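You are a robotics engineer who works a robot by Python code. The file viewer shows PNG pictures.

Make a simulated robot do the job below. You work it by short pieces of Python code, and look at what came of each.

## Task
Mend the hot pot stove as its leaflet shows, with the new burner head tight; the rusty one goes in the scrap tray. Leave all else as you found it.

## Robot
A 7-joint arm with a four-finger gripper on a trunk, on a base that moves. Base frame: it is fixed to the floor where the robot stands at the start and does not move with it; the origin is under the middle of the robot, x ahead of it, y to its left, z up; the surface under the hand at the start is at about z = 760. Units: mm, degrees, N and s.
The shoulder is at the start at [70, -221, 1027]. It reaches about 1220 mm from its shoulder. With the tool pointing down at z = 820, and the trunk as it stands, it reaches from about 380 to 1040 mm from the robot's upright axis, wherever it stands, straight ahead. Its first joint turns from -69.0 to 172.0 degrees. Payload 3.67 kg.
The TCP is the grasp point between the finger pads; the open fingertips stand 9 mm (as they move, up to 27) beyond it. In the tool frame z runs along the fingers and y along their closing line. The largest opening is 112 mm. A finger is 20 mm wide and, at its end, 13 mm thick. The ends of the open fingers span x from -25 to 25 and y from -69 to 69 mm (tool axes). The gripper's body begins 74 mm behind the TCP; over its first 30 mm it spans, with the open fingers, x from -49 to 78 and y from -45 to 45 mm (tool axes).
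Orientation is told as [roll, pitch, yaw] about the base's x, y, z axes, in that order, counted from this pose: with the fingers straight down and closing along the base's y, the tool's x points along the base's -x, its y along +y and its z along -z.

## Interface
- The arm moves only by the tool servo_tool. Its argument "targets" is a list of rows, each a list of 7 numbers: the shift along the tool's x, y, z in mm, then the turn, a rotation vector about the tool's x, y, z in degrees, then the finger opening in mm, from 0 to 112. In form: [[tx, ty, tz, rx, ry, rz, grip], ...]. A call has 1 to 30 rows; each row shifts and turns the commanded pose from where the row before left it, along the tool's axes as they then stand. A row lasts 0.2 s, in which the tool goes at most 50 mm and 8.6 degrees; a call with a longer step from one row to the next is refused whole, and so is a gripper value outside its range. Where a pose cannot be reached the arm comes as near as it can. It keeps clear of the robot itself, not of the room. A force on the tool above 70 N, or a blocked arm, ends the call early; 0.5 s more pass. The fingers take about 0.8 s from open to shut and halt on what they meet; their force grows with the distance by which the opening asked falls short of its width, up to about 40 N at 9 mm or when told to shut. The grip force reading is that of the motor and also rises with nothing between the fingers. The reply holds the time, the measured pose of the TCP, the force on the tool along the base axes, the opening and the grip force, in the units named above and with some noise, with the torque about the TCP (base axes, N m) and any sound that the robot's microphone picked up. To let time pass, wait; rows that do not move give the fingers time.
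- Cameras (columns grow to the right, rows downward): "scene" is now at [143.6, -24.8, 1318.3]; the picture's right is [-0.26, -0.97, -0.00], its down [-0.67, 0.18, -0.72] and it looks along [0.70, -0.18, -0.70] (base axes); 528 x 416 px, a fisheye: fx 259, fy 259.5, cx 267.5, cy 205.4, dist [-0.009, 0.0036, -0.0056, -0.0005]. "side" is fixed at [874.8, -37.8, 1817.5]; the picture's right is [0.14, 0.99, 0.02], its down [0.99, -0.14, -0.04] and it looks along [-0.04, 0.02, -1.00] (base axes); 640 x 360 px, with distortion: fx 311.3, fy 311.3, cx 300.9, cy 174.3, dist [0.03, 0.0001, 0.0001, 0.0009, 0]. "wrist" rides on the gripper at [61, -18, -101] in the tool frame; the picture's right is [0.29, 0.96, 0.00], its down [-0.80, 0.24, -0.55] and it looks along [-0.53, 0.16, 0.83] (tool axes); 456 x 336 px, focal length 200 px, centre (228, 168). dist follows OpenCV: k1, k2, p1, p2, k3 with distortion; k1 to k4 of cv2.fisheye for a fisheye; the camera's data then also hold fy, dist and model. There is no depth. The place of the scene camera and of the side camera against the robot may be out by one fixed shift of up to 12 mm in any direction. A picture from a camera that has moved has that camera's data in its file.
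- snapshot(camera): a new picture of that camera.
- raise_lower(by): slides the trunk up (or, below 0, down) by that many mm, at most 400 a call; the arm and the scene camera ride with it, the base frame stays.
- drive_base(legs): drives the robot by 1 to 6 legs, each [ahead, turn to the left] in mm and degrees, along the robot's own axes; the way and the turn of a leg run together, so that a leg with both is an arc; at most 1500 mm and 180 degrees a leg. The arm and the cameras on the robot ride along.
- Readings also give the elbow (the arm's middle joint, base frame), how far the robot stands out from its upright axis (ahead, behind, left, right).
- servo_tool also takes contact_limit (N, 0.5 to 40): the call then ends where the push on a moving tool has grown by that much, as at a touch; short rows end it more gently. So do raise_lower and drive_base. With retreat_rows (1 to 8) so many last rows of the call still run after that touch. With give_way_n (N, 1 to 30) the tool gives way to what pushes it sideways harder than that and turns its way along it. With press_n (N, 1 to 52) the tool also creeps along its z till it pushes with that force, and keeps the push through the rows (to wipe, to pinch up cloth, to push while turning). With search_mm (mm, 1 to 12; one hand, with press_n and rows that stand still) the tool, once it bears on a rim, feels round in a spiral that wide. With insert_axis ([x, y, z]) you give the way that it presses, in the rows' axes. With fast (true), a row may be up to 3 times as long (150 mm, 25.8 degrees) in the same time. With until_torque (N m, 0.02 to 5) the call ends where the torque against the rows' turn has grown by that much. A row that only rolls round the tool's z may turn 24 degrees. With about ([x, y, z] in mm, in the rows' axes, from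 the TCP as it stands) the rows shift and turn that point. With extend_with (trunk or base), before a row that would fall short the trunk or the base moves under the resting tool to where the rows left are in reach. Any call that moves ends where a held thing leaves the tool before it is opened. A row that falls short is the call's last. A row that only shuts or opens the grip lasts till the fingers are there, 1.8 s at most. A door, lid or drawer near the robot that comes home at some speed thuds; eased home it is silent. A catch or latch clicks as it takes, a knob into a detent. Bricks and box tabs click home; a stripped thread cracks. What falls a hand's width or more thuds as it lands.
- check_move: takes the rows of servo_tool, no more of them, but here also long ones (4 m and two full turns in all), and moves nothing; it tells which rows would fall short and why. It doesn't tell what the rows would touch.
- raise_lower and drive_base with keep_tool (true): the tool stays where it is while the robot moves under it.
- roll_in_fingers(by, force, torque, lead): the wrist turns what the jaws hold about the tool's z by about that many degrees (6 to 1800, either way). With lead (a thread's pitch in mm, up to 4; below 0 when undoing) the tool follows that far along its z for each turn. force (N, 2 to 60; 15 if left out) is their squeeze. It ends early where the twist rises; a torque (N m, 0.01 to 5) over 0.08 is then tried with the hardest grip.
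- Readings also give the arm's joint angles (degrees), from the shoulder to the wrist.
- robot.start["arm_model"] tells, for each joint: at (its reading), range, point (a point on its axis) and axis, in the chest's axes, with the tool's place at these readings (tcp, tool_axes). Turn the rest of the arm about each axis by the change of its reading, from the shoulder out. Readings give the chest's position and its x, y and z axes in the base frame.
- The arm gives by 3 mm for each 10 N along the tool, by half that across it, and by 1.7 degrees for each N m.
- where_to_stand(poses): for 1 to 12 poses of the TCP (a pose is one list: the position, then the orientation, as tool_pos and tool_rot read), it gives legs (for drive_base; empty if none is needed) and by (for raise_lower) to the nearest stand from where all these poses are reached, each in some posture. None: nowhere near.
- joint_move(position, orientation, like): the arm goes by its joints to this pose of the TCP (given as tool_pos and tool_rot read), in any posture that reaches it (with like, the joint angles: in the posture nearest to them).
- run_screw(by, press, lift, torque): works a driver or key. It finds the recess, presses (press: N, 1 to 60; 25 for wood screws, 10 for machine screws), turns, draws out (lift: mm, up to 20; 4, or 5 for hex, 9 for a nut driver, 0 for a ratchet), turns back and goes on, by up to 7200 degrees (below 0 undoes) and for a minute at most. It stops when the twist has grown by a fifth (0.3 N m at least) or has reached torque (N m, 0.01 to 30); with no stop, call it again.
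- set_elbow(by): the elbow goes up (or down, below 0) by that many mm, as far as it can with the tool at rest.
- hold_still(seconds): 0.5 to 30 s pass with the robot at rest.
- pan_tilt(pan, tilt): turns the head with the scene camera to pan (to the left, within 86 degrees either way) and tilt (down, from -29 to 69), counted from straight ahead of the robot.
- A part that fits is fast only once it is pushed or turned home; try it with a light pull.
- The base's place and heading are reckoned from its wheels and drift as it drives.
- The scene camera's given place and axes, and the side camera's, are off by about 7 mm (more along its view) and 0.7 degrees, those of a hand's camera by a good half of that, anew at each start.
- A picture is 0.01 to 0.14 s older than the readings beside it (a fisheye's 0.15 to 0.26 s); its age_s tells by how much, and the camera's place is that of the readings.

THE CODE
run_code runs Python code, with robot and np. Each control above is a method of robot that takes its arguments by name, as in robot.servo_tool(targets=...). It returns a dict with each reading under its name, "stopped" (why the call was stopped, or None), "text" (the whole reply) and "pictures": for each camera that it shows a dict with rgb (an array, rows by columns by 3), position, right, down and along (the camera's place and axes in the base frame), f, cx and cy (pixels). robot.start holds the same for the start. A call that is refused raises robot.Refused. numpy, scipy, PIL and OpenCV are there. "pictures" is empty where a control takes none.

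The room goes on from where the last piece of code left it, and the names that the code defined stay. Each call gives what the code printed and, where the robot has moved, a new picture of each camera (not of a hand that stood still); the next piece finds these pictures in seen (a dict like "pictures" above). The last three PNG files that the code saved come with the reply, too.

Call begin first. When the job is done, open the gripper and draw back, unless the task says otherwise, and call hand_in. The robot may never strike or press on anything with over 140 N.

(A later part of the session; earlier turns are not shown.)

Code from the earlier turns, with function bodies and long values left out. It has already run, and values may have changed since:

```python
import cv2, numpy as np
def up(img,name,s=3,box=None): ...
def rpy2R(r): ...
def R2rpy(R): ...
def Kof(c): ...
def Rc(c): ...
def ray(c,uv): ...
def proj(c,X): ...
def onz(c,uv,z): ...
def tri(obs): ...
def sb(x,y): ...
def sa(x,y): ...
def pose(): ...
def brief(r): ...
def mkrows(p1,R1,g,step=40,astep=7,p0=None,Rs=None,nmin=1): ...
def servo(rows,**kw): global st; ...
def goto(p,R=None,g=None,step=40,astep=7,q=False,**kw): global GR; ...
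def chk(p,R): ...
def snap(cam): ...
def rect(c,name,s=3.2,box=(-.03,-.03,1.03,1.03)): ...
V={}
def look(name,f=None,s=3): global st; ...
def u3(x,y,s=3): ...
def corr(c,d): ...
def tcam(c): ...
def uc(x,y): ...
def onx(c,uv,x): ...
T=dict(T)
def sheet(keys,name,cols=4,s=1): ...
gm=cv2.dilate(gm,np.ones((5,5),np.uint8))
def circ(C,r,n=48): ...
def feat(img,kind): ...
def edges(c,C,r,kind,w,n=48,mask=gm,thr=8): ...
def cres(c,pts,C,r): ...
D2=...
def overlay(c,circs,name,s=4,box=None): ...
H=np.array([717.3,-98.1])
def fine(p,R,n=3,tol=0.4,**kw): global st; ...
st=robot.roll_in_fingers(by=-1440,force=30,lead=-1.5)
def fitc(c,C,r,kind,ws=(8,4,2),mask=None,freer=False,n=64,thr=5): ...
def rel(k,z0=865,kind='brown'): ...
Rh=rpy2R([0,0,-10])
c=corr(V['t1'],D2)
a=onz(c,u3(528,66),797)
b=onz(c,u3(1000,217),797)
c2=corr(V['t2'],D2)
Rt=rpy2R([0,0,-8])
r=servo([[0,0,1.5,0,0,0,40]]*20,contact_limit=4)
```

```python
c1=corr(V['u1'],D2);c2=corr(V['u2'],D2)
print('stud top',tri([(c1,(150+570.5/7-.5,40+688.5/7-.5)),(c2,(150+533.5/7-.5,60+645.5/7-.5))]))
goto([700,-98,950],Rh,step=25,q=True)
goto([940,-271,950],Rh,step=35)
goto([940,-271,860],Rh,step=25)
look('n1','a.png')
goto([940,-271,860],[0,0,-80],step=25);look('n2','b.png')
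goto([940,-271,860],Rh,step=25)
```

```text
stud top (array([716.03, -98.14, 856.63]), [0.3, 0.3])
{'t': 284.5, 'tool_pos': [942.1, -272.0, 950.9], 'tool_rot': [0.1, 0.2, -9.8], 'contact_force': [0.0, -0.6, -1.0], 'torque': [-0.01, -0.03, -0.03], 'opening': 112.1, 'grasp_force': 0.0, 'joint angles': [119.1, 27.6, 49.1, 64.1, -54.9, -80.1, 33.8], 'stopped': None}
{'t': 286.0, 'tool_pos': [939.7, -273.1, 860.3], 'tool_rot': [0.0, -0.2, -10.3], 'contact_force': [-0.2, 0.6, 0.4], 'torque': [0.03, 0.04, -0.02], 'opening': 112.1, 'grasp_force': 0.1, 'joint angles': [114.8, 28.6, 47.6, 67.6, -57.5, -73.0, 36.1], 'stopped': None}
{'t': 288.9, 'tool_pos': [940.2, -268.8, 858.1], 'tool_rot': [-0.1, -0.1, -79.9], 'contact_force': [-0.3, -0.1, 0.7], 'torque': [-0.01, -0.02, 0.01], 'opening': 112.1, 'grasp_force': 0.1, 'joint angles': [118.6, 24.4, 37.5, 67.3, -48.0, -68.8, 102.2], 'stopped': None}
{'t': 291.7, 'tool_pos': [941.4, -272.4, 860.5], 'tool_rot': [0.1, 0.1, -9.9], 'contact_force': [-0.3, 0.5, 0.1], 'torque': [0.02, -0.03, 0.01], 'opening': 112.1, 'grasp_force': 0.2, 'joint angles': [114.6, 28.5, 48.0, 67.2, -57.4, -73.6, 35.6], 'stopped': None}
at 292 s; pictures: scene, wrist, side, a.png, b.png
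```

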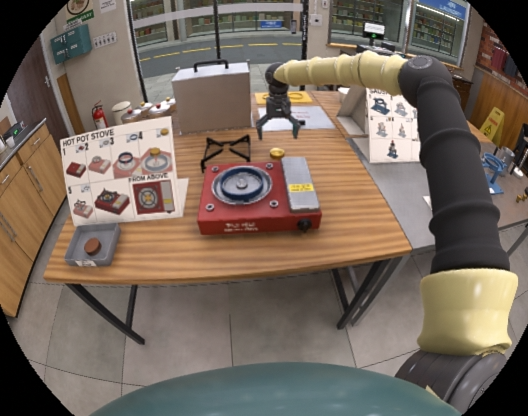

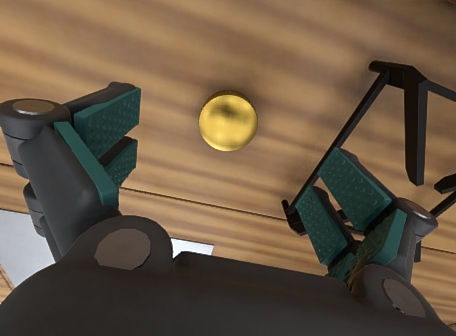

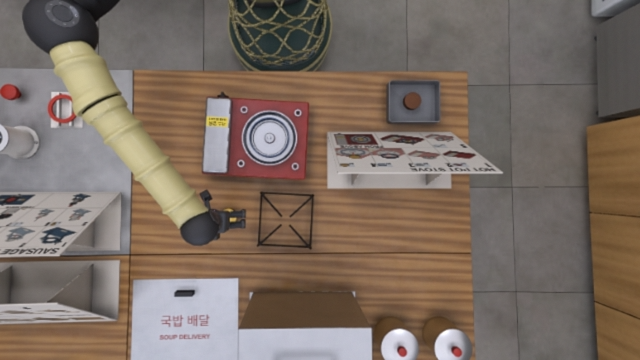

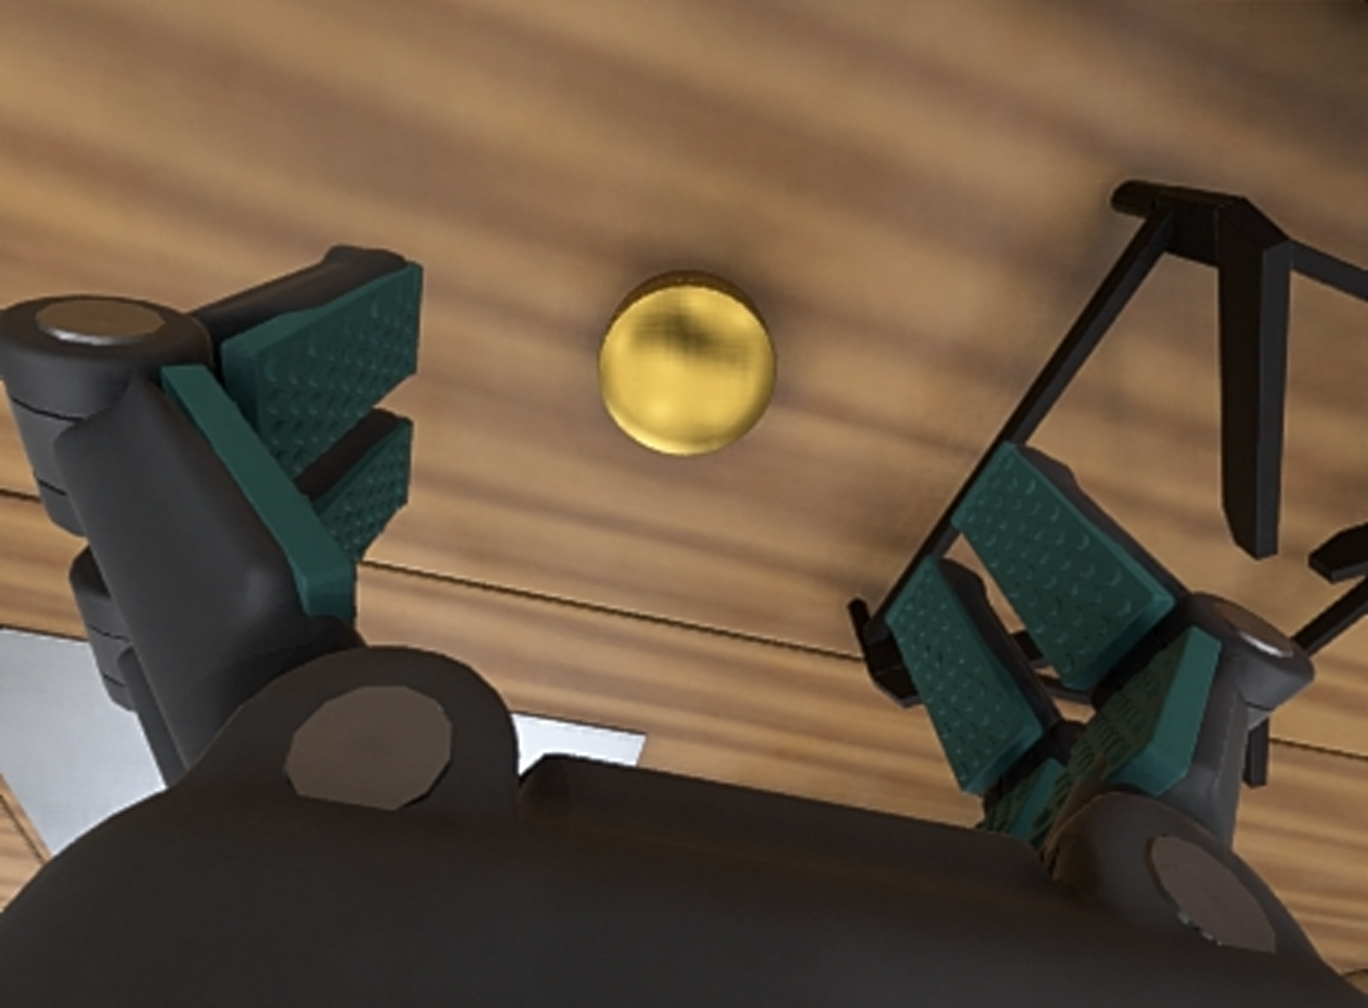

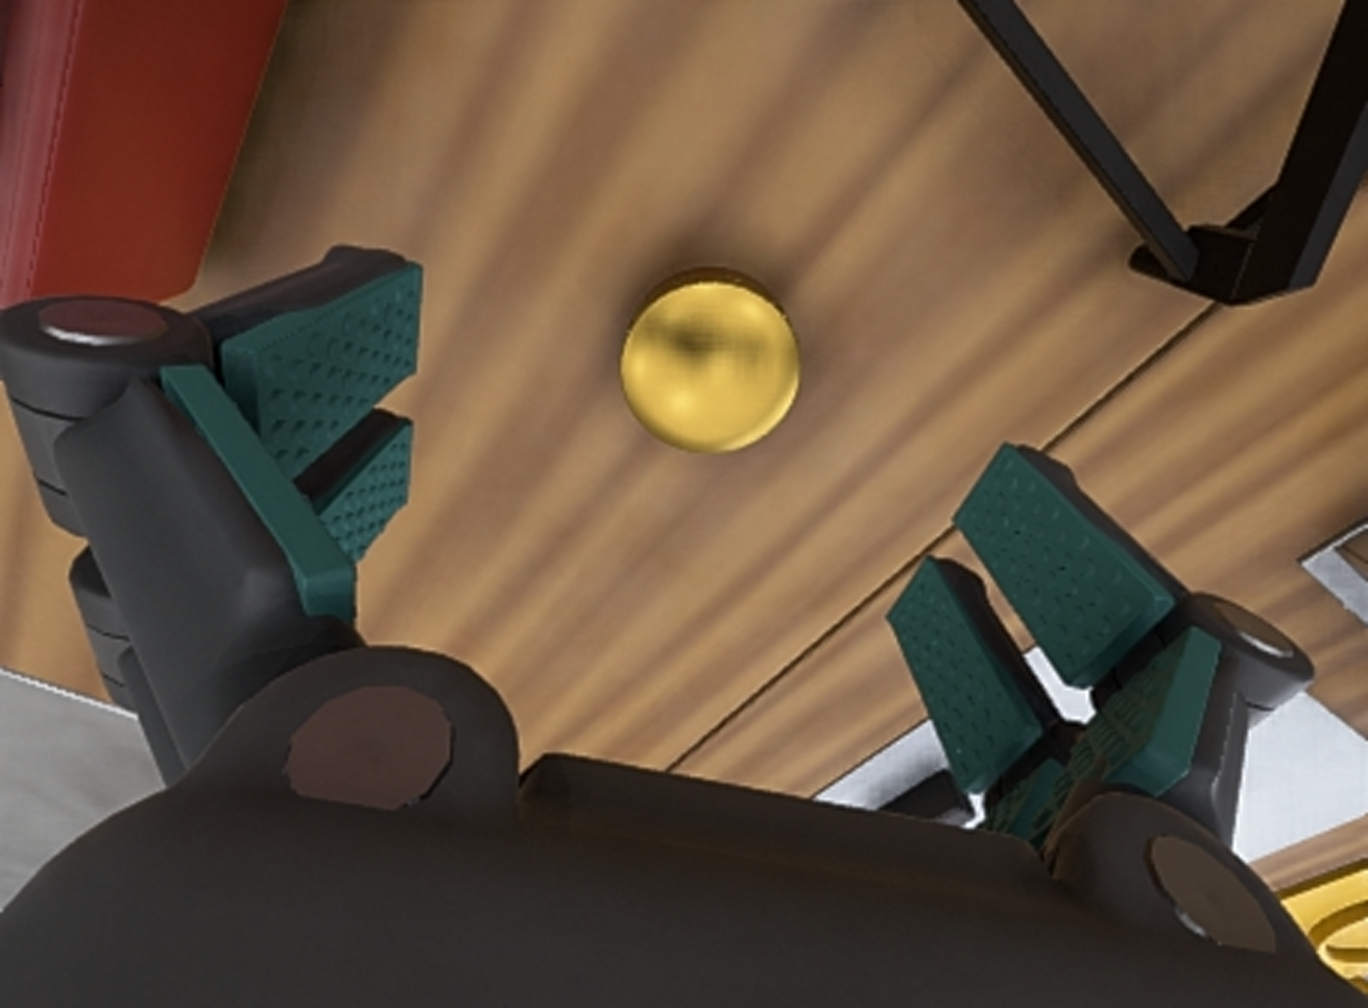

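```python
N0,e=tri([(corr(V['n1'],D2),u3(687,371)),(corr(V['n2'],D2),u3(711,367))]);print(N0,e)
for k in ['n1','n2']: print(fitc(corr(V[k],D2),[N0[0],N0[1],780],27.42,'gold',ws=(5,3,2)))
N=np.mean([fitc(corr(V[k],D2),[N0[0],N0[1],780],27.42,'gold',ws=(5,3,2))[0] for k in ['n1','n2']],0)
goto([N[0],N[1],820],Rh,g=70,step=10)
fine([N[0],N[1],820],Rh)
look('n3');print(fitc(corr(V['n3'],D2),N,27.42,'gold',ws=(5,3,2)))
overlay(corr(V['n3'],D2),[(fitc(corr(V['n3'],D2),N,27.42,'gold',ws=(5,3,2))[0],27.42,(0,0,255))],'a.png',4,(100,40,360,260));
```

```text
[ 949.52 -273.51  769.01] [0.4, 0.4]
(array([ 948.42, -273.78,  775.75]), 64, 0.19)
(array([ 949.22, -273.54,  776.34]), 64, 0.2)
{'t': 293.1, 'tool_pos': [949.2, -272.8, 819.1], 'tool_rot': [0.2, -0.1, -10.4], 'contact_force': [0.2, -0.4, 0.5], 'torque': [0.03, -0.02, -0.01], 'opening': 69.9, 'grasp_force': 0.1, 'joint angles': [112.1, 27.6, 46.7, 66.0, -57.3, -70.7, 35.6], 'stopped': None}
{'t': 297.7, 'tool_pos': [948.7, -272.1, 820.2], 'tool_rot': [-0.3, 0.4, -10.0], 'contact_force': [-0.3, 0.2, 0.2], 'torque': [-0.04, 0.06, 0.01], 'opening': 70.1, 'grasp_force': 0.1, 'joint angles': [111.7, 27.5, 47.4, 65.1, -57.6, -71.9, 34.8], 'stopped': None}
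(array([ 949.94, -273.91,  776.11]), 57, 0.18)
at 298 s; pictures: scene, wrist, side, a.png
```

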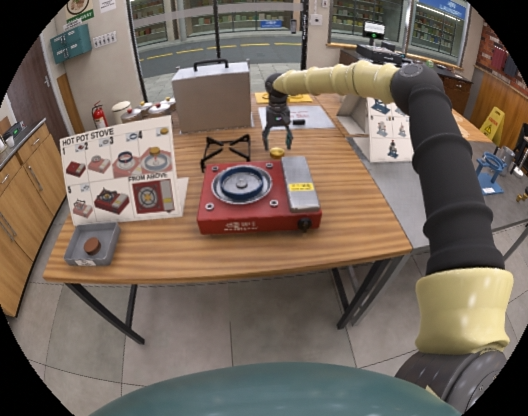

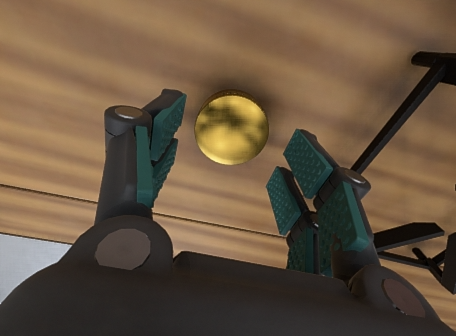

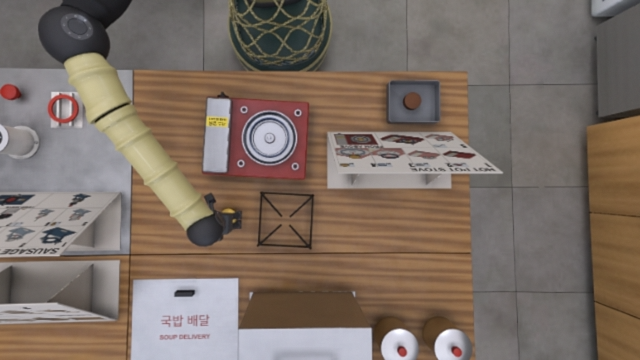

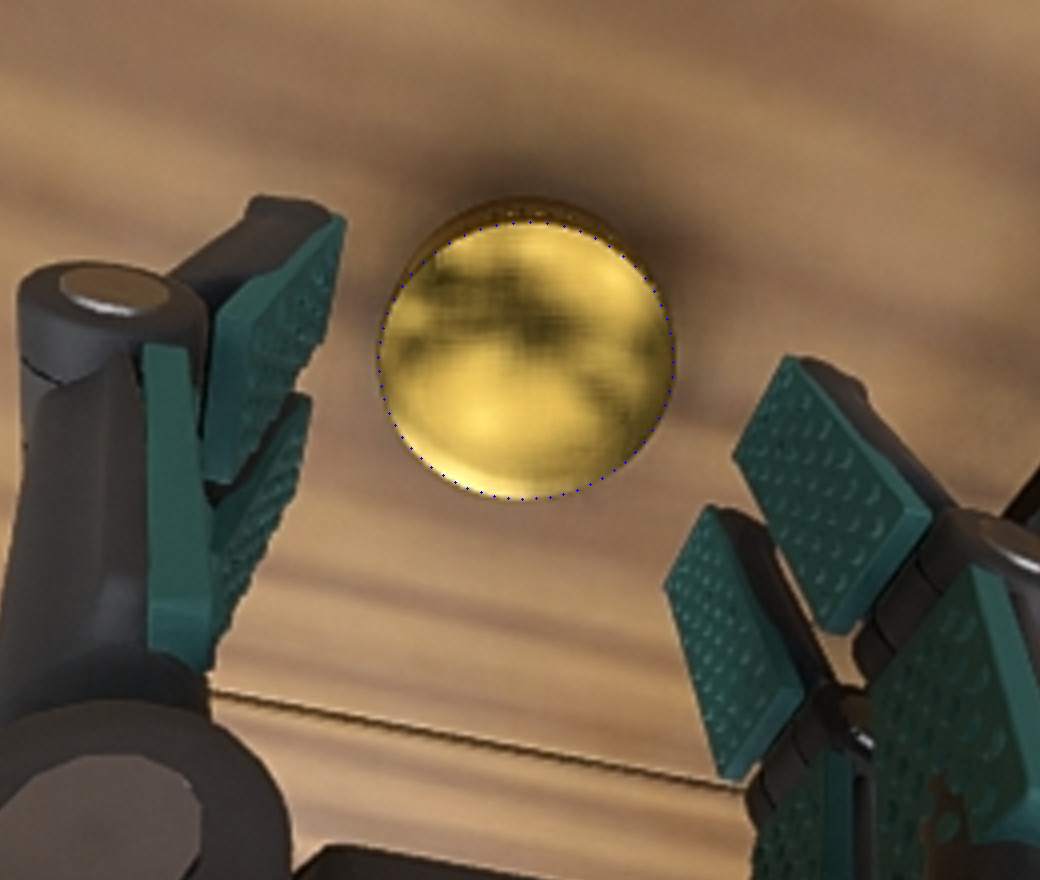

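```python
N=np.array([949.2,-273.7,777])
goto([N[0],N[1],791],Rh,step=3,contact_limit=5)
fine([N[0],N[1],790],Rh,contact_limit=5,tol=.7)
look('n4');c=corr(V['n4'],D2);a=fitc(c,N,27.42,'gold',ws=(5,3,2));print(a,c['tR'].T@(a[0]-c['tp']))
servo([[0,0,0,0,0,0,60],[0,0,0,0,0,0,40],[0,0,0,0,0,0,40]]);GR=40
look('n5');brief(st)
servo([[0,0,-4,0,0,0,40]]*5)
look('n6','a.png');brief(st)
for k in ['n5','n6']:
    c=corr(V[k],D2);a=fitc(c,c['tp']-[0,0,11],27.42,'gold',ws=(5,3,2));print(a,c['tR'].T@(a[0]-c['tp']))
```

```text
{'t': 300.5, 'tool_pos': [950.5, -274.3, 790.5], 'tool_rot': [-0.1, 0.2, -10.0], 'contact_force': [0.4, 0.1, 1.5], 'torque': [0.04, 0.02, 0.03], 'opening': 70.1, 'grasp_force': 0.1, 'joint angles': [110.3, 27.4, 46.5, 65.3, -57.6, -69.5, 34.8], 'stopped': None}
{'t': 305.4, 'tool_pos': [947.6, -272.7, 789.7], 'tool_rot': [-0.1, -0.2, -9.8], 'contact_force': [0.6, -0.5, -0.1], 'torque': [0.0, -0.02, 0.01], 'opening': 70.1, 'grasp_force': 0.0, 'joint angles': [110.4, 27.3, 46.3, 65.8, -57.8, -68.8, 35.2], 'stopped': None}
(array([ 950.06, -273.51,  775.18]), 55, 0.2) [-2.28 -0.21 14.72]
{'t': 307.6, 'tool_pos': [948.4, -272.2, 790.6], 'tool_rot': [0.0, -0.2, -9.9], 'contact_force': [1.2, 1.3, 1.6], 'torque': [-0.02, 0.02, 0.02], 'opening': 54.4, 'grasp_force': 39.5, 'joint angles': [110.5, 27.4, 46.3, 65.9, -57.8, -68.8, 35.2], 'stopped': None}
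{'t': 309.6, 'tool_pos': [949.9, -273.2, 810.5], 'tool_rot': [0.0, -0.2, -9.9], 'contact_force': [-1.7, -0.4, -1.2], 'torque': [0.02, 0.02, 0.0], 'opening': 54.4, 'grasp_force': 40.3, 'joint angles': [111.2, 27.7, 47.3, 65.7, -58.1, -70.5, 35.2], 'stopped': None}
(array([ 950.16, -272.78,  776.28]), 62, 0.11) [-1.78 -0.27 14.32]
(array([ 949.69, -272.58,  794.97]), 59, 0.12) [ 0.36  0.57 15.53]
at 310 s; pictures: scene, wrist, side, a.png
```

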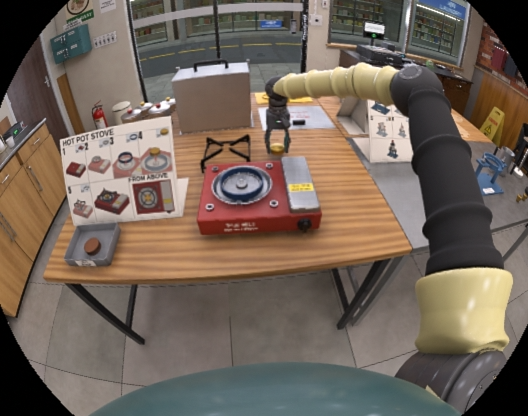

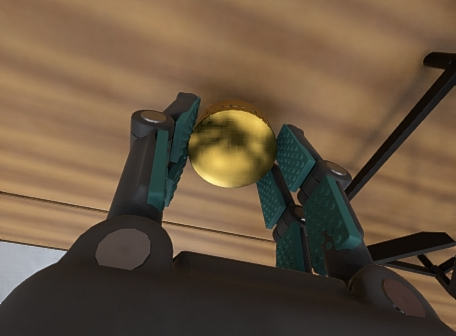

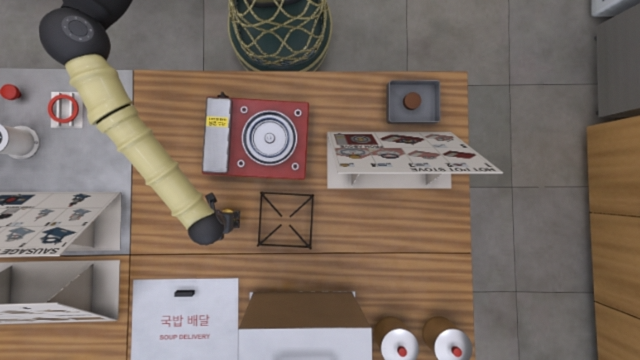

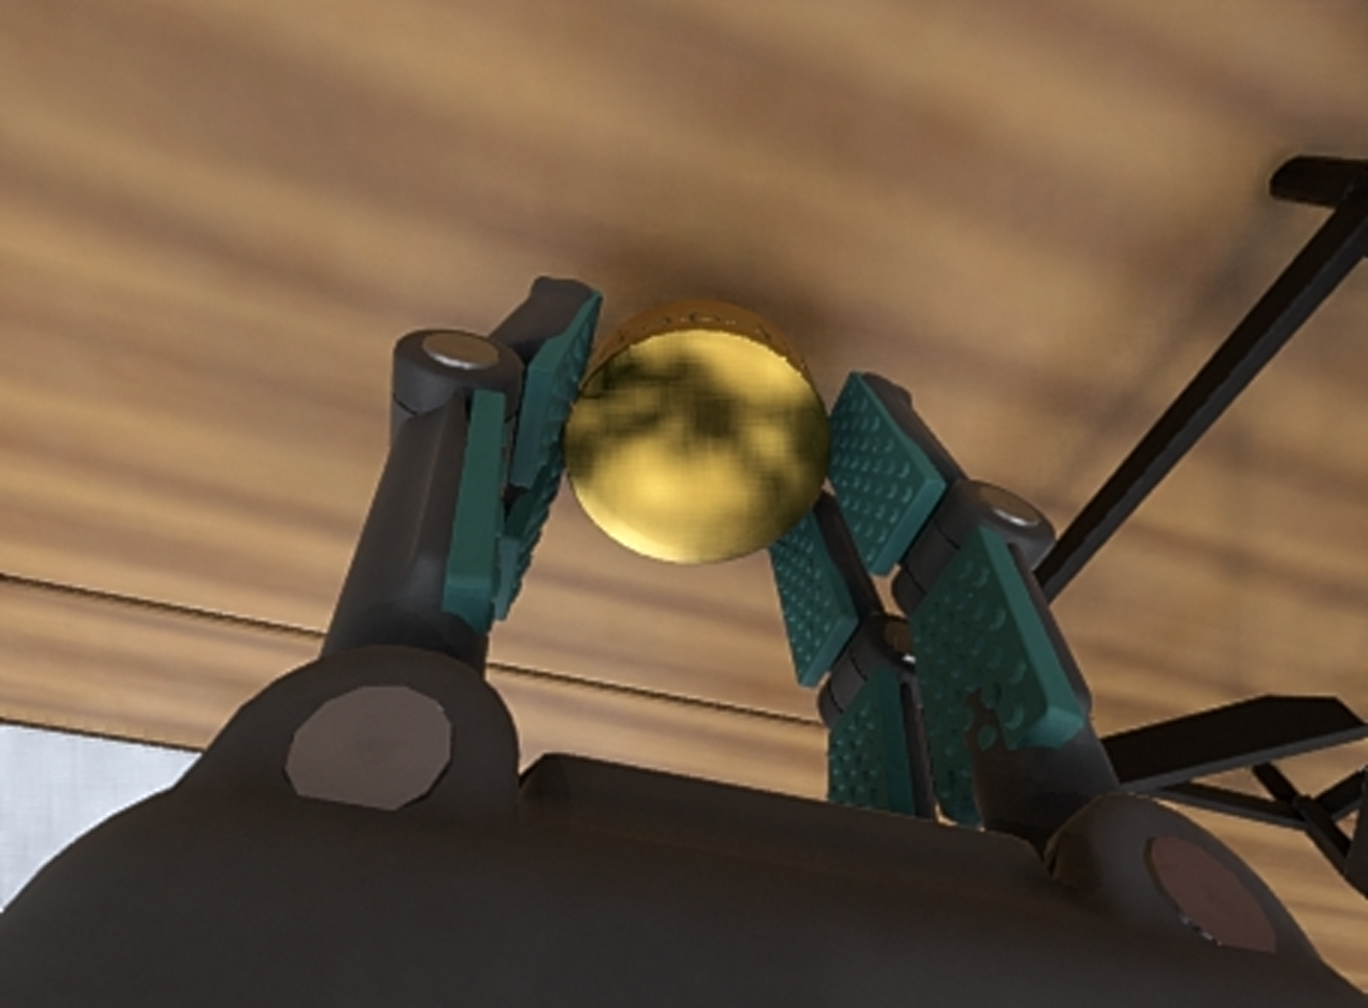

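```python
goto([949,-273,930],Rh,step=20,q=True)
goto([717,-98,930],Rh,step=25,q=True)
goto([717,-98,895],Rh,step=8,q=True,contact_limit=6)
def panoff(k):
    c=corr(V[k],D2);b=fitc(c,[*H,844.1],84.84,'white',mask=gm)[0]
    # use the picture's own camera pose for a noise-free tool pose
    Rt_=Rc(V[k])@Rc(T).T;tp=V[k]['position']-Rt_@T['position']
    return b-tp,R2rpy(Rt_)
for k in ['o3','o4','o7','o8']: print(k,panoff(k))
look('m1','a.png');brief(st);print(panoff('m1'))
```

```text
o3 (array([  1.61,  -0.41, -31.65]), array([-0.22, -0.25, -9.88]))
o4 (array([  1.65,   0.11, -31.77]), array([-0.26, -0.27,  9.9 ]))
o7 (array([  0.25,  -0.72, -37.09]), array([ -0.07,  -0.28, -10.15]))
o8 (array([  1.08,   0.57, -41.01]), array([  0.07,  -0.26, -10.3 ]))
{'t': 316.6, 'tool_pos': [717.7, -96.9, 894.9], 'tool_rot': [0.0, 0.0, -10.0], 'contact_force': [-0.1, -0.3, -1.6], 'torque': [0.0, 0.02, 0.01], 'opening': 54.4, 'grasp_force': 39.3, 'joint angles': [129.4, 28.8, 47.9, 105.3, -59.5, -64.7, 66.6], 'stopped': None}
(array([ -0.1 ,  -1.3 , -51.37]), array([ 0.17,  0.02, -9.99]))
at 317 s; pictures: scene, wrist, side, a.png
```

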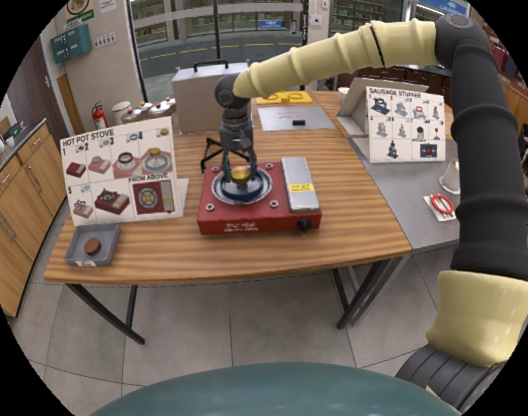

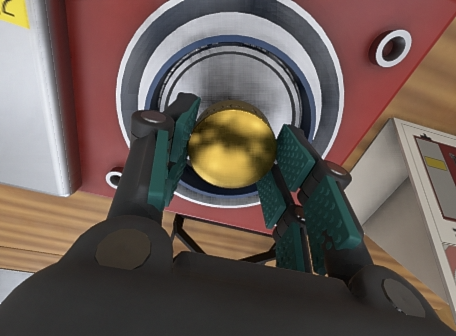

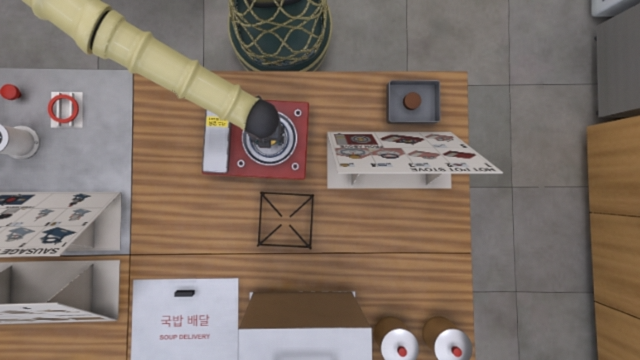

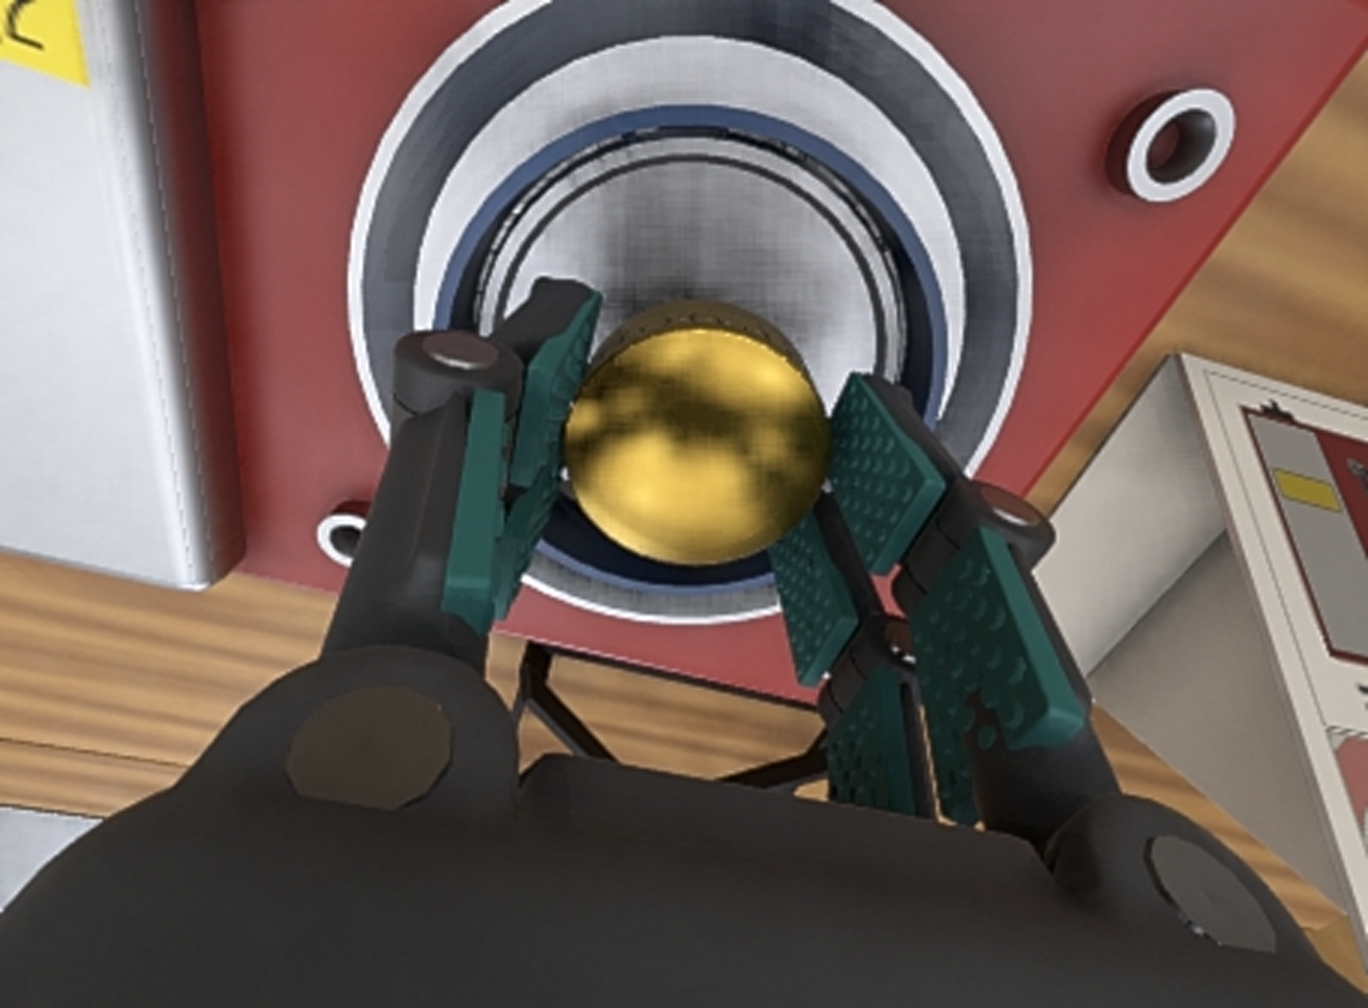

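```python
def shift(d,n=1,extra=0,**kw):
    R=pose()[1];v=R.T@np.array(d,float)/n
    return servo([[*map(float,v),0,0,0,GR]]*n+[[0,0,0,0,0,0,GR]]*extra,**kw)
shift([-0.4,-1.1,-4],4)
look('m2');brief(st);o=panoff('m2');print(o)
d=o[0][:2]-[0.3,-0.2]
shift([*d,-1],2)
r=servo([[0,0,1,0,0,0,40]]*14,contact_limit=5);brief(r)
look('m3','a.png');brief(st);print(panoff('m3'))
```

```text
{'t': 318.4, 'tool_pos': [717.2, -98.1, 892.4], 'tool_rot': [0.0, 0.0, -10.0], 'contact_force': [-0.4, 0.3, -1.9], 'torque': [0.0, 0.01, 0.01], 'opening': 54.4, 'grasp_force': 39.3, 'joint angles': [129.3, 28.8, 47.7, 105.4, -59.7, -64.3, 66.6], 'stopped': None}
(array([ -0.14,  -0.56, -47.48]), array([-0.05,  0.03, -9.97]))
{'t': 321.4, 'tool_pos': [716.7, -98.7, 881.7], 'tool_rot': [0.0, -0.1, -10.0], 'contact_force': [-0.2, 1.5, -1.7], 'torque': [-0.01, -0.08, 0.03], 'opening': 54.4, 'grasp_force': 39.5, 'joint angles': [128.9, 28.6, 47.1, 105.8, -60.2, -63.3, 66.9], 'stopped': "stopped in row 10: the force on the tool changed by as much as was asked; the commanded pose now lies on the row's line, as far along as the tool got"}
{'t': 321.9, 'tool_pos': [716.7, -98.7, 881.7], 'tool_rot': [0.0, -0.1, -10.0], 'contact_force': [-1.3, 1.5, -1.8], 'torque': [-0.01, -0.05, 0.0], 'opening': 54.4, 'grasp_force': 39.4, 'joint angles': [128.9, 28.6, 47.1, 105.8, -60.2, -63.4, 66.9], 'stopped': None}
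(array([  0. ,   0.1, -37.9]), array([ 0.06, -0.11, -9.98]))
at 322 s; pictures: scene, wrist, side, a.png
```

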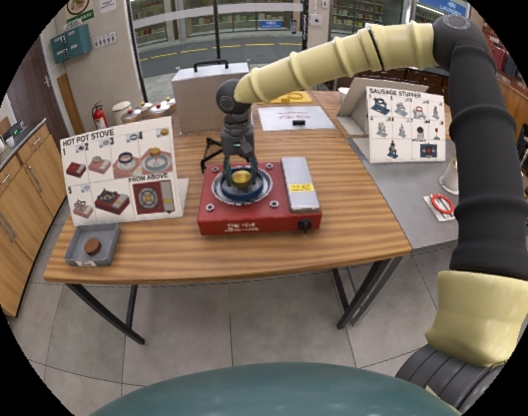

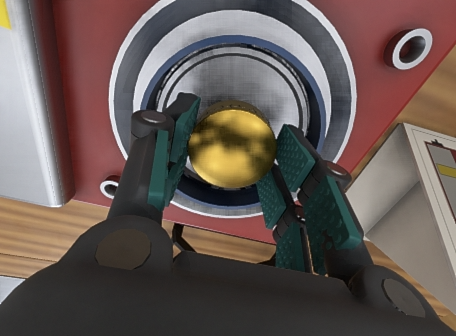

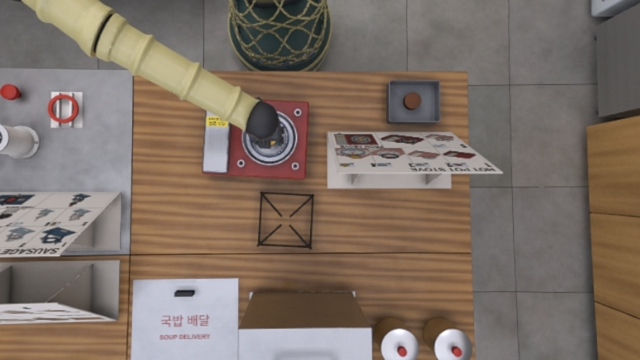

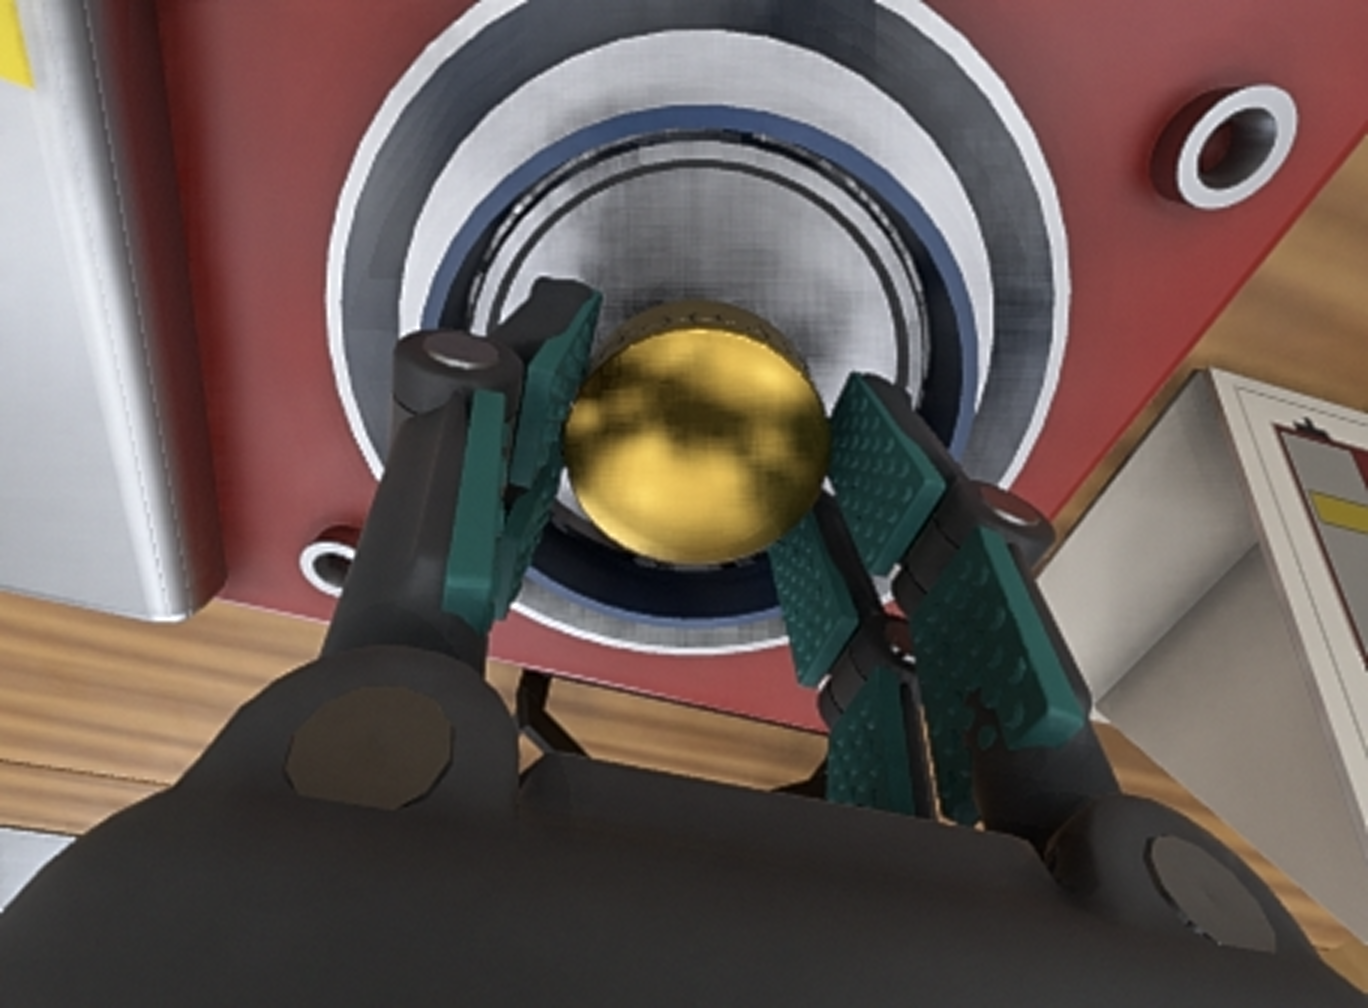

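```python
r=servo([[0,0,0,0,0,0,40]]*4,press_n=6);print(r['text'])
r=servo([[0,0,0,0,0,5,40]]*18,press_n=6,until_torque=0.5);print(r['text'])
look('m4','a.png');brief(st);print(panoff('m4'))
```

```text
t: 322.9
tool_pos: [716.7, -98.7, 881.7]
tool_rot: [0.0, -0.1, -10.0]
contact_force: [-1.1, 0.6, 4.1]
mean force: [-1.17, 0.73, 4.23]
torque: [-0.04, -0.01, -0.01]
opening: 54.4
grasp_force: 39.9
joint angles: [128.9, 28.5, 47.0, 105.7, -60.1, -63.3, 66.8]
elbow: [450.3, -448.1, 1303.0]
joints allow a turn about the tool's z of: [160.0, -240.0]
trunk travel left (down, up): [-475.0, 365.0]
robot x, y, heading: [1.0, -0.9, 0.0]
stands out: [781.0, 280.0, 300.0, 540.0]
chest position: [0.7, 0.2, 1026.4]
chest axes: [[1.0, -0.0001, 0.0001], [0.0001, 1.0, 0.0003], [-0.0001, -0.0003, 1.0]]
head pan, tilt: [-14.8, 44.0]
t: 326.9
tool_pos: [716.9, -100.0, 882.2]
tool_rot: [-0.2, -0.2, -99.5]
contact_force: [-4.3, -3.2, 5.6]
torque: [-0.02, 0.06, 0.09]
opening: 54.4
grasp_force: 39.8
joint angles: [140.4, 14.5, 27.7, 105.7, -38.5, -48.9, 141.4]
elbow: [416.3, -335.0, 1396.3]
joints allow a turn about the tool's z of: [70.0, -330.0]
trunk travel left (down, up): [-475.0, 365.0]
robot x, y, heading: [1.0, -0.9, 0.0]
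stands out: [786.0, 280.0, 300.0, 419.0]
chest position: [-1.3, 0.0, 1026.6]
chest axes: [[1.0, 0.0, 0.0008], [0.0, 1.0, 0.0], [-0.0008, 0.0, 1.0]]
head pan, tilt: [-14.8, 44.0]
{'t': 327.4, 'tool_pos': [716.9, -100.0, 882.2], 'tool_rot': [-0.2, -0.2, -99.5], 'contact_force': [-5.9, -1.6, 5.7], 'torque': [-0.02, 0.04, 0.06], 'opening': 54.4, 'grasp_force': 40.1, 'joint angles': [140.4, 14.4, 27.7, 105.8, -38.5, -48.9, 141.5], 'stopped': None}
(array([ -0.02,  -0.02, -37.39]), array([ -0.05,  -0.19, -99.6 ]))
at 327 s; pictures: scene, wrist, side, a.png
```

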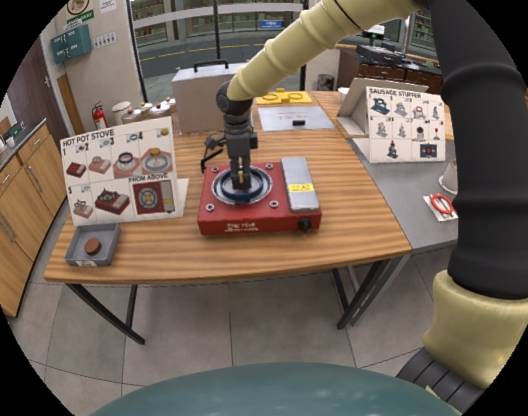

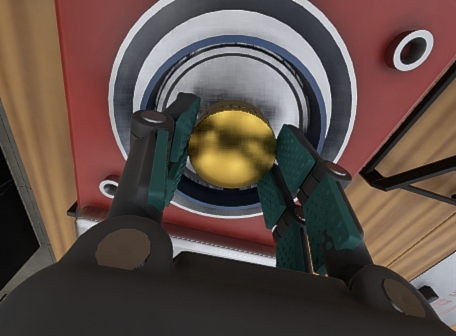

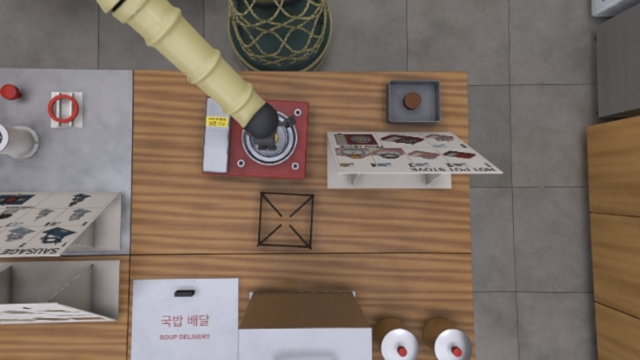

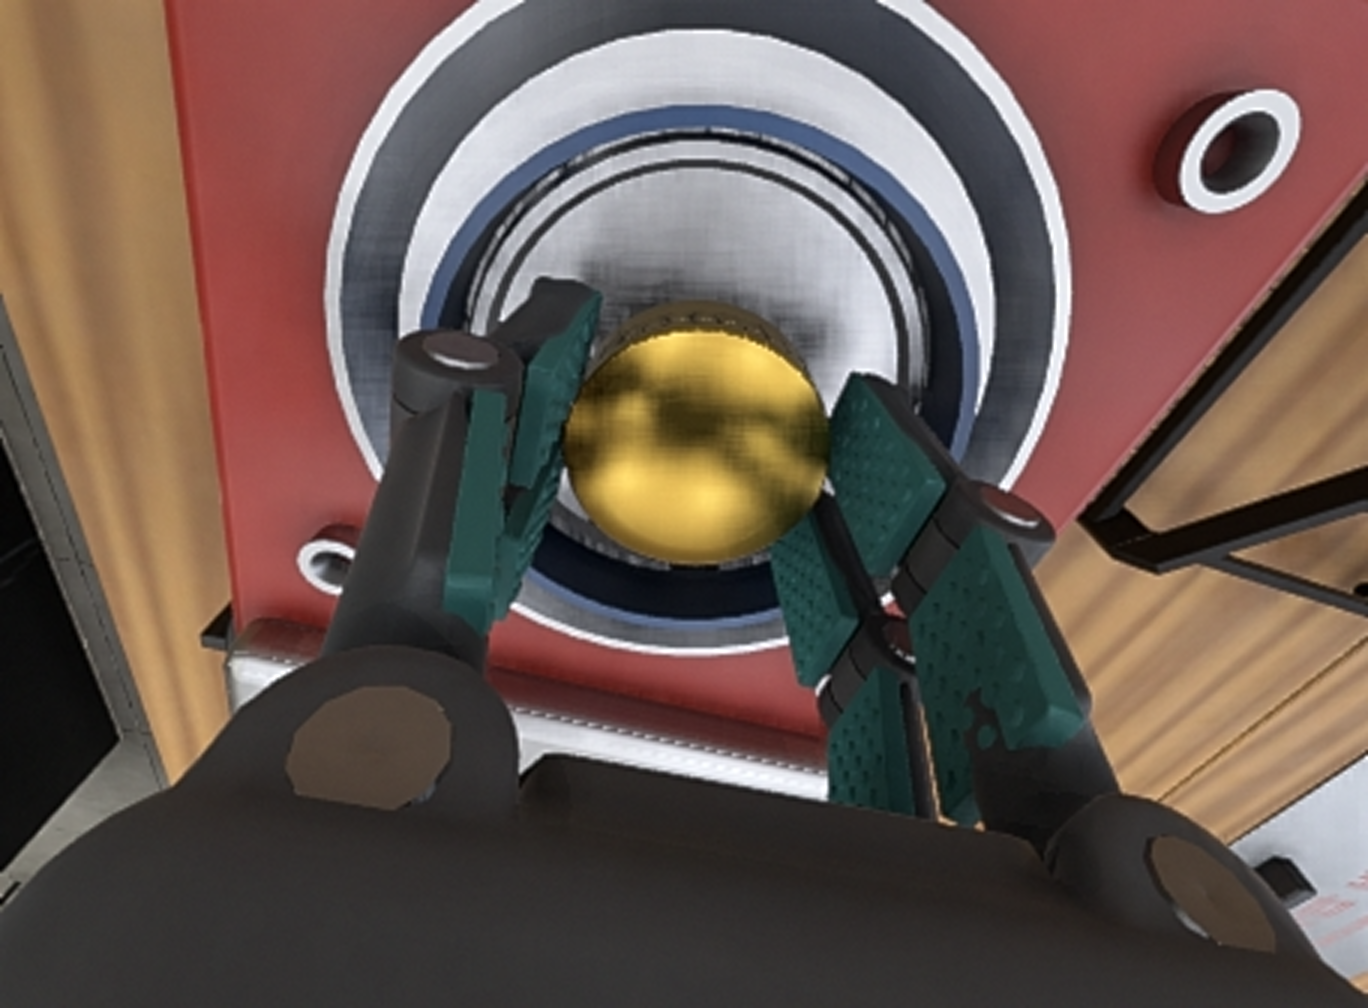

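```python
servo([[0,0,0,0,0,0,66]]*2);GR=66
servo([[0,0,0,0,0,-15,66]]*12);brief(st)
fine([717.1,-98.1,880.5],rpy2R([0,0,80]),contact_limit=5,tol=.7)
st=robot.roll_in_fingers(by=720,force=30,lead=1.5);print(st['text'])
look('m5','a.png');brief(st);print(panoff('m5'))
```

```text
{'t': 331.4, 'tool_pos': [715.5, -99.1, 877.7], 'tool_rot': [-0.3, 0.3, 80.6], 'contact_force': [0.6, -0.3, -0.8], 'torque': [-0.02, 0.0, 0.01], 'opening': 65.5, 'grasp_force': 0.1, 'joint angles': [122.2, 32.8, 56.0, 106.0, -67.4, -69.9, -19.4], 'stopped': None}
{'t': 336.1, 'tool_pos': [717.1, -99.7, 881.7], 'tool_rot': [-0.4, -0.2, 79.7], 'contact_force': [0.1, 0.1, 0.7], 'torque': [0.01, 0.03, -0.01], 'opening': 65.5, 'grasp_force': 0.1, 'joint angles': [122.6, 33.0, 56.0, 105.9, -67.0, -69.6, -19.1], 'stopped': None}
t: 375.9
tool_pos: [716.5, -97.7, 877.4]
tool_rot: [-0.5, -0.1, -101.4]
contact_force: [-0.4, 0.2, -0.1]
mean force: [-0.3, -0.15, -0.3]
torque: [-0.01, 0.02, -0.03]
opening: 69.0
grasp_force: 0.0
joint angles: [147.4, -10.9, 5.0, 105.6, 9.8, -41.7, 104.1]
elbow: [377.9, -120.3, 1437.2]
trunk travel left (down, up): [-475.0, 365.0]
robot x, y, heading: [1.0, -0.9, 0.0]
stands out: [775.0, 280.0, 300.0, 300.0]
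chest position: [0.1, -0.4, 1027.3]
chest axes: [[1.0, 0.0, -0.0002], [0.0, 1.0, 0.0002], [0.0002, -0.0002, 1.0]]
head pan, tilt: [-14.8, 44.0]
fingers rolled: 720.0
strokes: 5
{'t': 376.4, 'tool_pos': [716.5, -97.7, 877.4], 'tool_rot': [-0.5, -0.1, -101.4], 'contact_force': [0.3, 0.9, 0.8], 'torque': [0.02, 0.03, -0.01], 'opening': 69.0, 'grasp_force': 0.1, 'joint angles': [147.4, -10.9, 5.0, 105.6, 9.8, -41.7, 104.1], 'stopped': None}
(array([ -0.97,  -1.98, -34.87]), array([  -0.48,   -0.16, -101.3 ]))
at 376 s; pictures: scene, wrist, side, a.png
```

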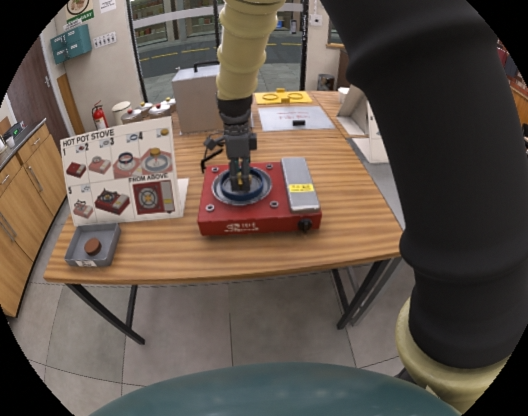

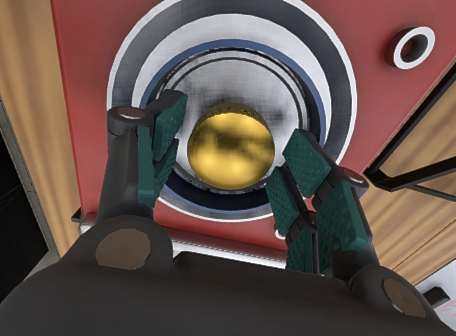

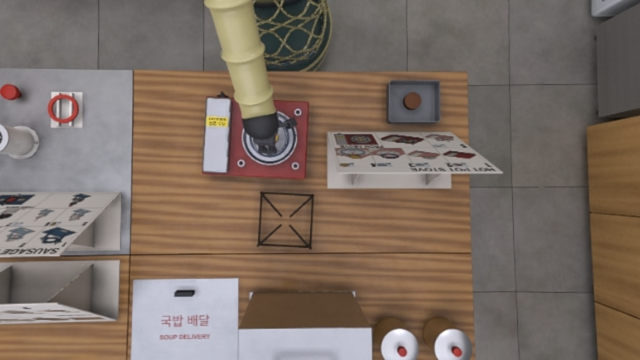

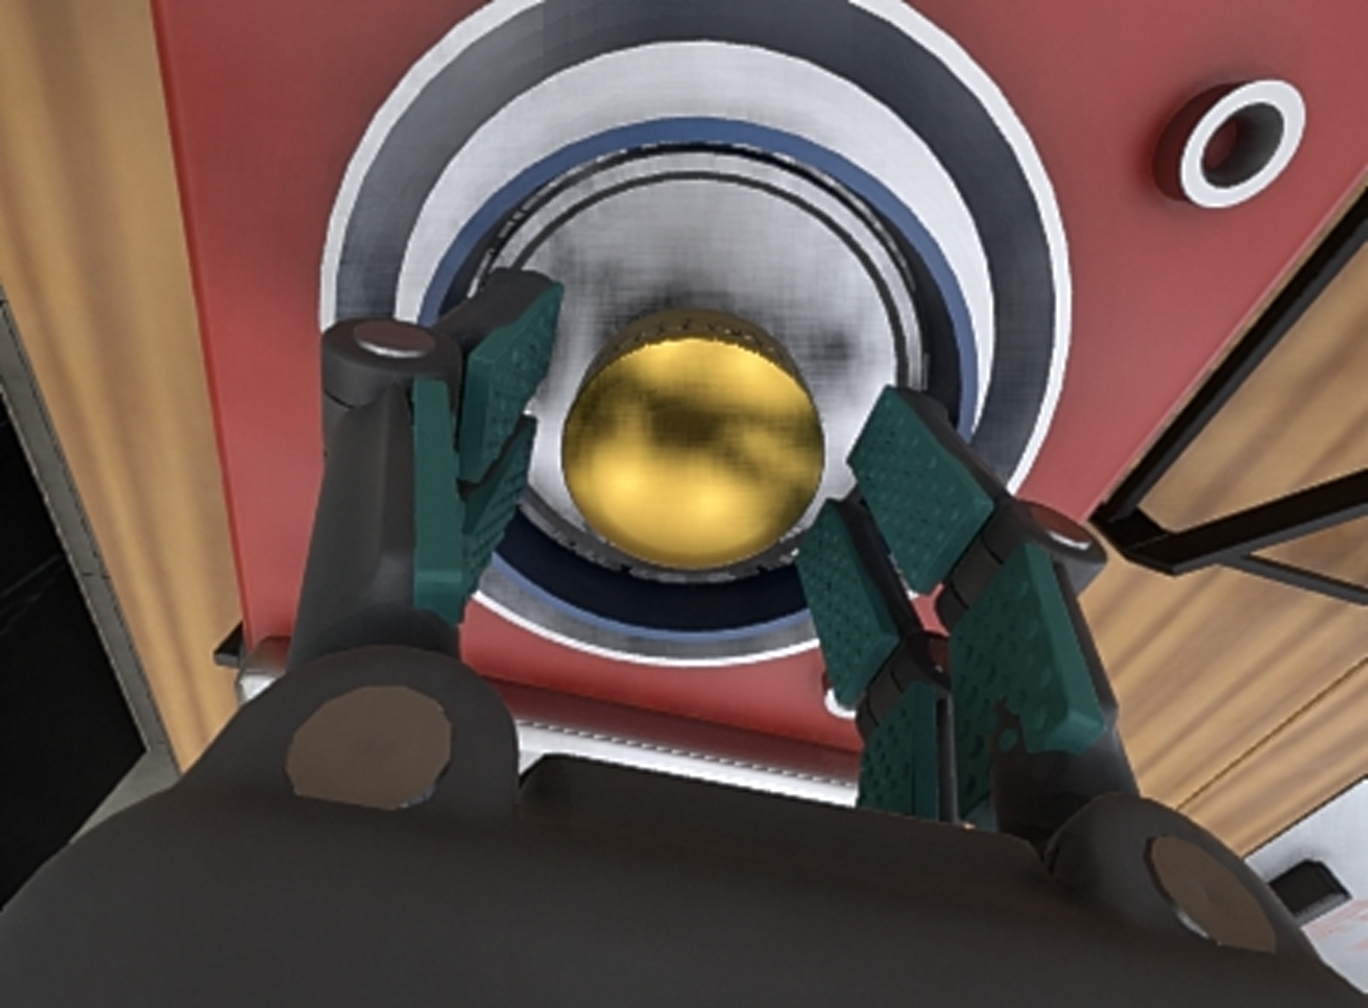

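```python
GR=66
servo([[0,0,0,0,0,-15,66]]*12);brief(st)
look('m6');o=panoff('m6');print(o)
shift([o[0][0]-.3,o[0][1],o[0][2]+34.3],3)
look('m7');brief(st);print(panoff('m7'))
st=robot.roll_in_fingers(by=720,force=30,lead=1.5);print(st['text'])
look('m8','a.png');brief(st);print(panoff('m8'))
```

```text
{'t': 379.3, 'tool_pos': [716.9, -98.0, 877.1], 'tool_rot': [0.6, 0.1, 79.2], 'contact_force': [0.5, 0.3, 0.0], 'torque': [-0.03, -0.02, 0.02], 'opening': 65.6, 'grasp_force': 0.0, 'joint angles': [135.2, 21.7, 36.6, 105.6, -49.7, -55.5, -28.9], 'stopped': None}
(array([ -0.8 ,   0.62, -34.52]), array([ 0.44,  0.07, 78.89]))
{'t': 381.3, 'tool_pos': [713.8, -97.2, 877.3], 'tool_rot': [0.5, 0.1, 78.7], 'contact_force': [0.4, 0.6, 0.2], 'torque': [-0.01, -0.01, 0.0], 'opening': 65.6, 'grasp_force': 0.1, 'joint angles': [135.4, 21.6, 36.5, 105.8, -49.6, -55.3, -28.6], 'stopped': None}
(array([  1.  ,   0.06, -34.52]), array([ 0.48,  0.08, 78.94]))
t: 415.0
tool_pos: [714.7, -97.0, 876.1]
tool_rot: [0.6, -0.3, 85.5]
contact_force: [0.5, 0.0, 0.2]
mean force: [0.14, -0.06, 0.38]
torque: [-0.03, -0.04, 0.01]
opening: 68.9
grasp_force: 0.1
joint angles: [132.3, 25.1, 41.2, 105.7, -54.6, -58.7, -32.1]
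elbow: [442.7, -418.7, 1328.9]
trunk travel left (down, up): [-475.0, 365.0]
robot x, y, heading: [1.0, -0.9, 0.0]
stands out: [784.0, 280.0, 300.0, 512.0]
chest position: [1.2, -0.8, 1026.0]
chest axes: [[1.0, 0.0, -0.0002], [0.0, 1.0, 0.0003], [0.0002, -0.0003, 1.0]]
head pan, tilt: [-14.8, 44.0]
fingers rolled: 288.0
strokes: 5
stopped: it turns too hard, or the strokes slip, at about 1.72 N m
{'t': 415.5, 'tool_pos': [714.7, -97.0, 876.1], 'tool_rot': [0.6, -0.3, 85.5], 'contact_force': [-1.0, 0.1, -0.1], 'torque': [0.03, 0.0, 0.01], 'opening': 68.9, 'grasp_force': 0.0, 'joint angles': [132.3, 25.1, 41.2, 105.7, -54.6, -58.7, -32.0], 'stopped': None}
(array([ -0.5 ,   0.94, -33.18]), array([ 0.51, -0.17, 85.51]))
at 416 s; pictures: scene, wrist, side, a.png
```

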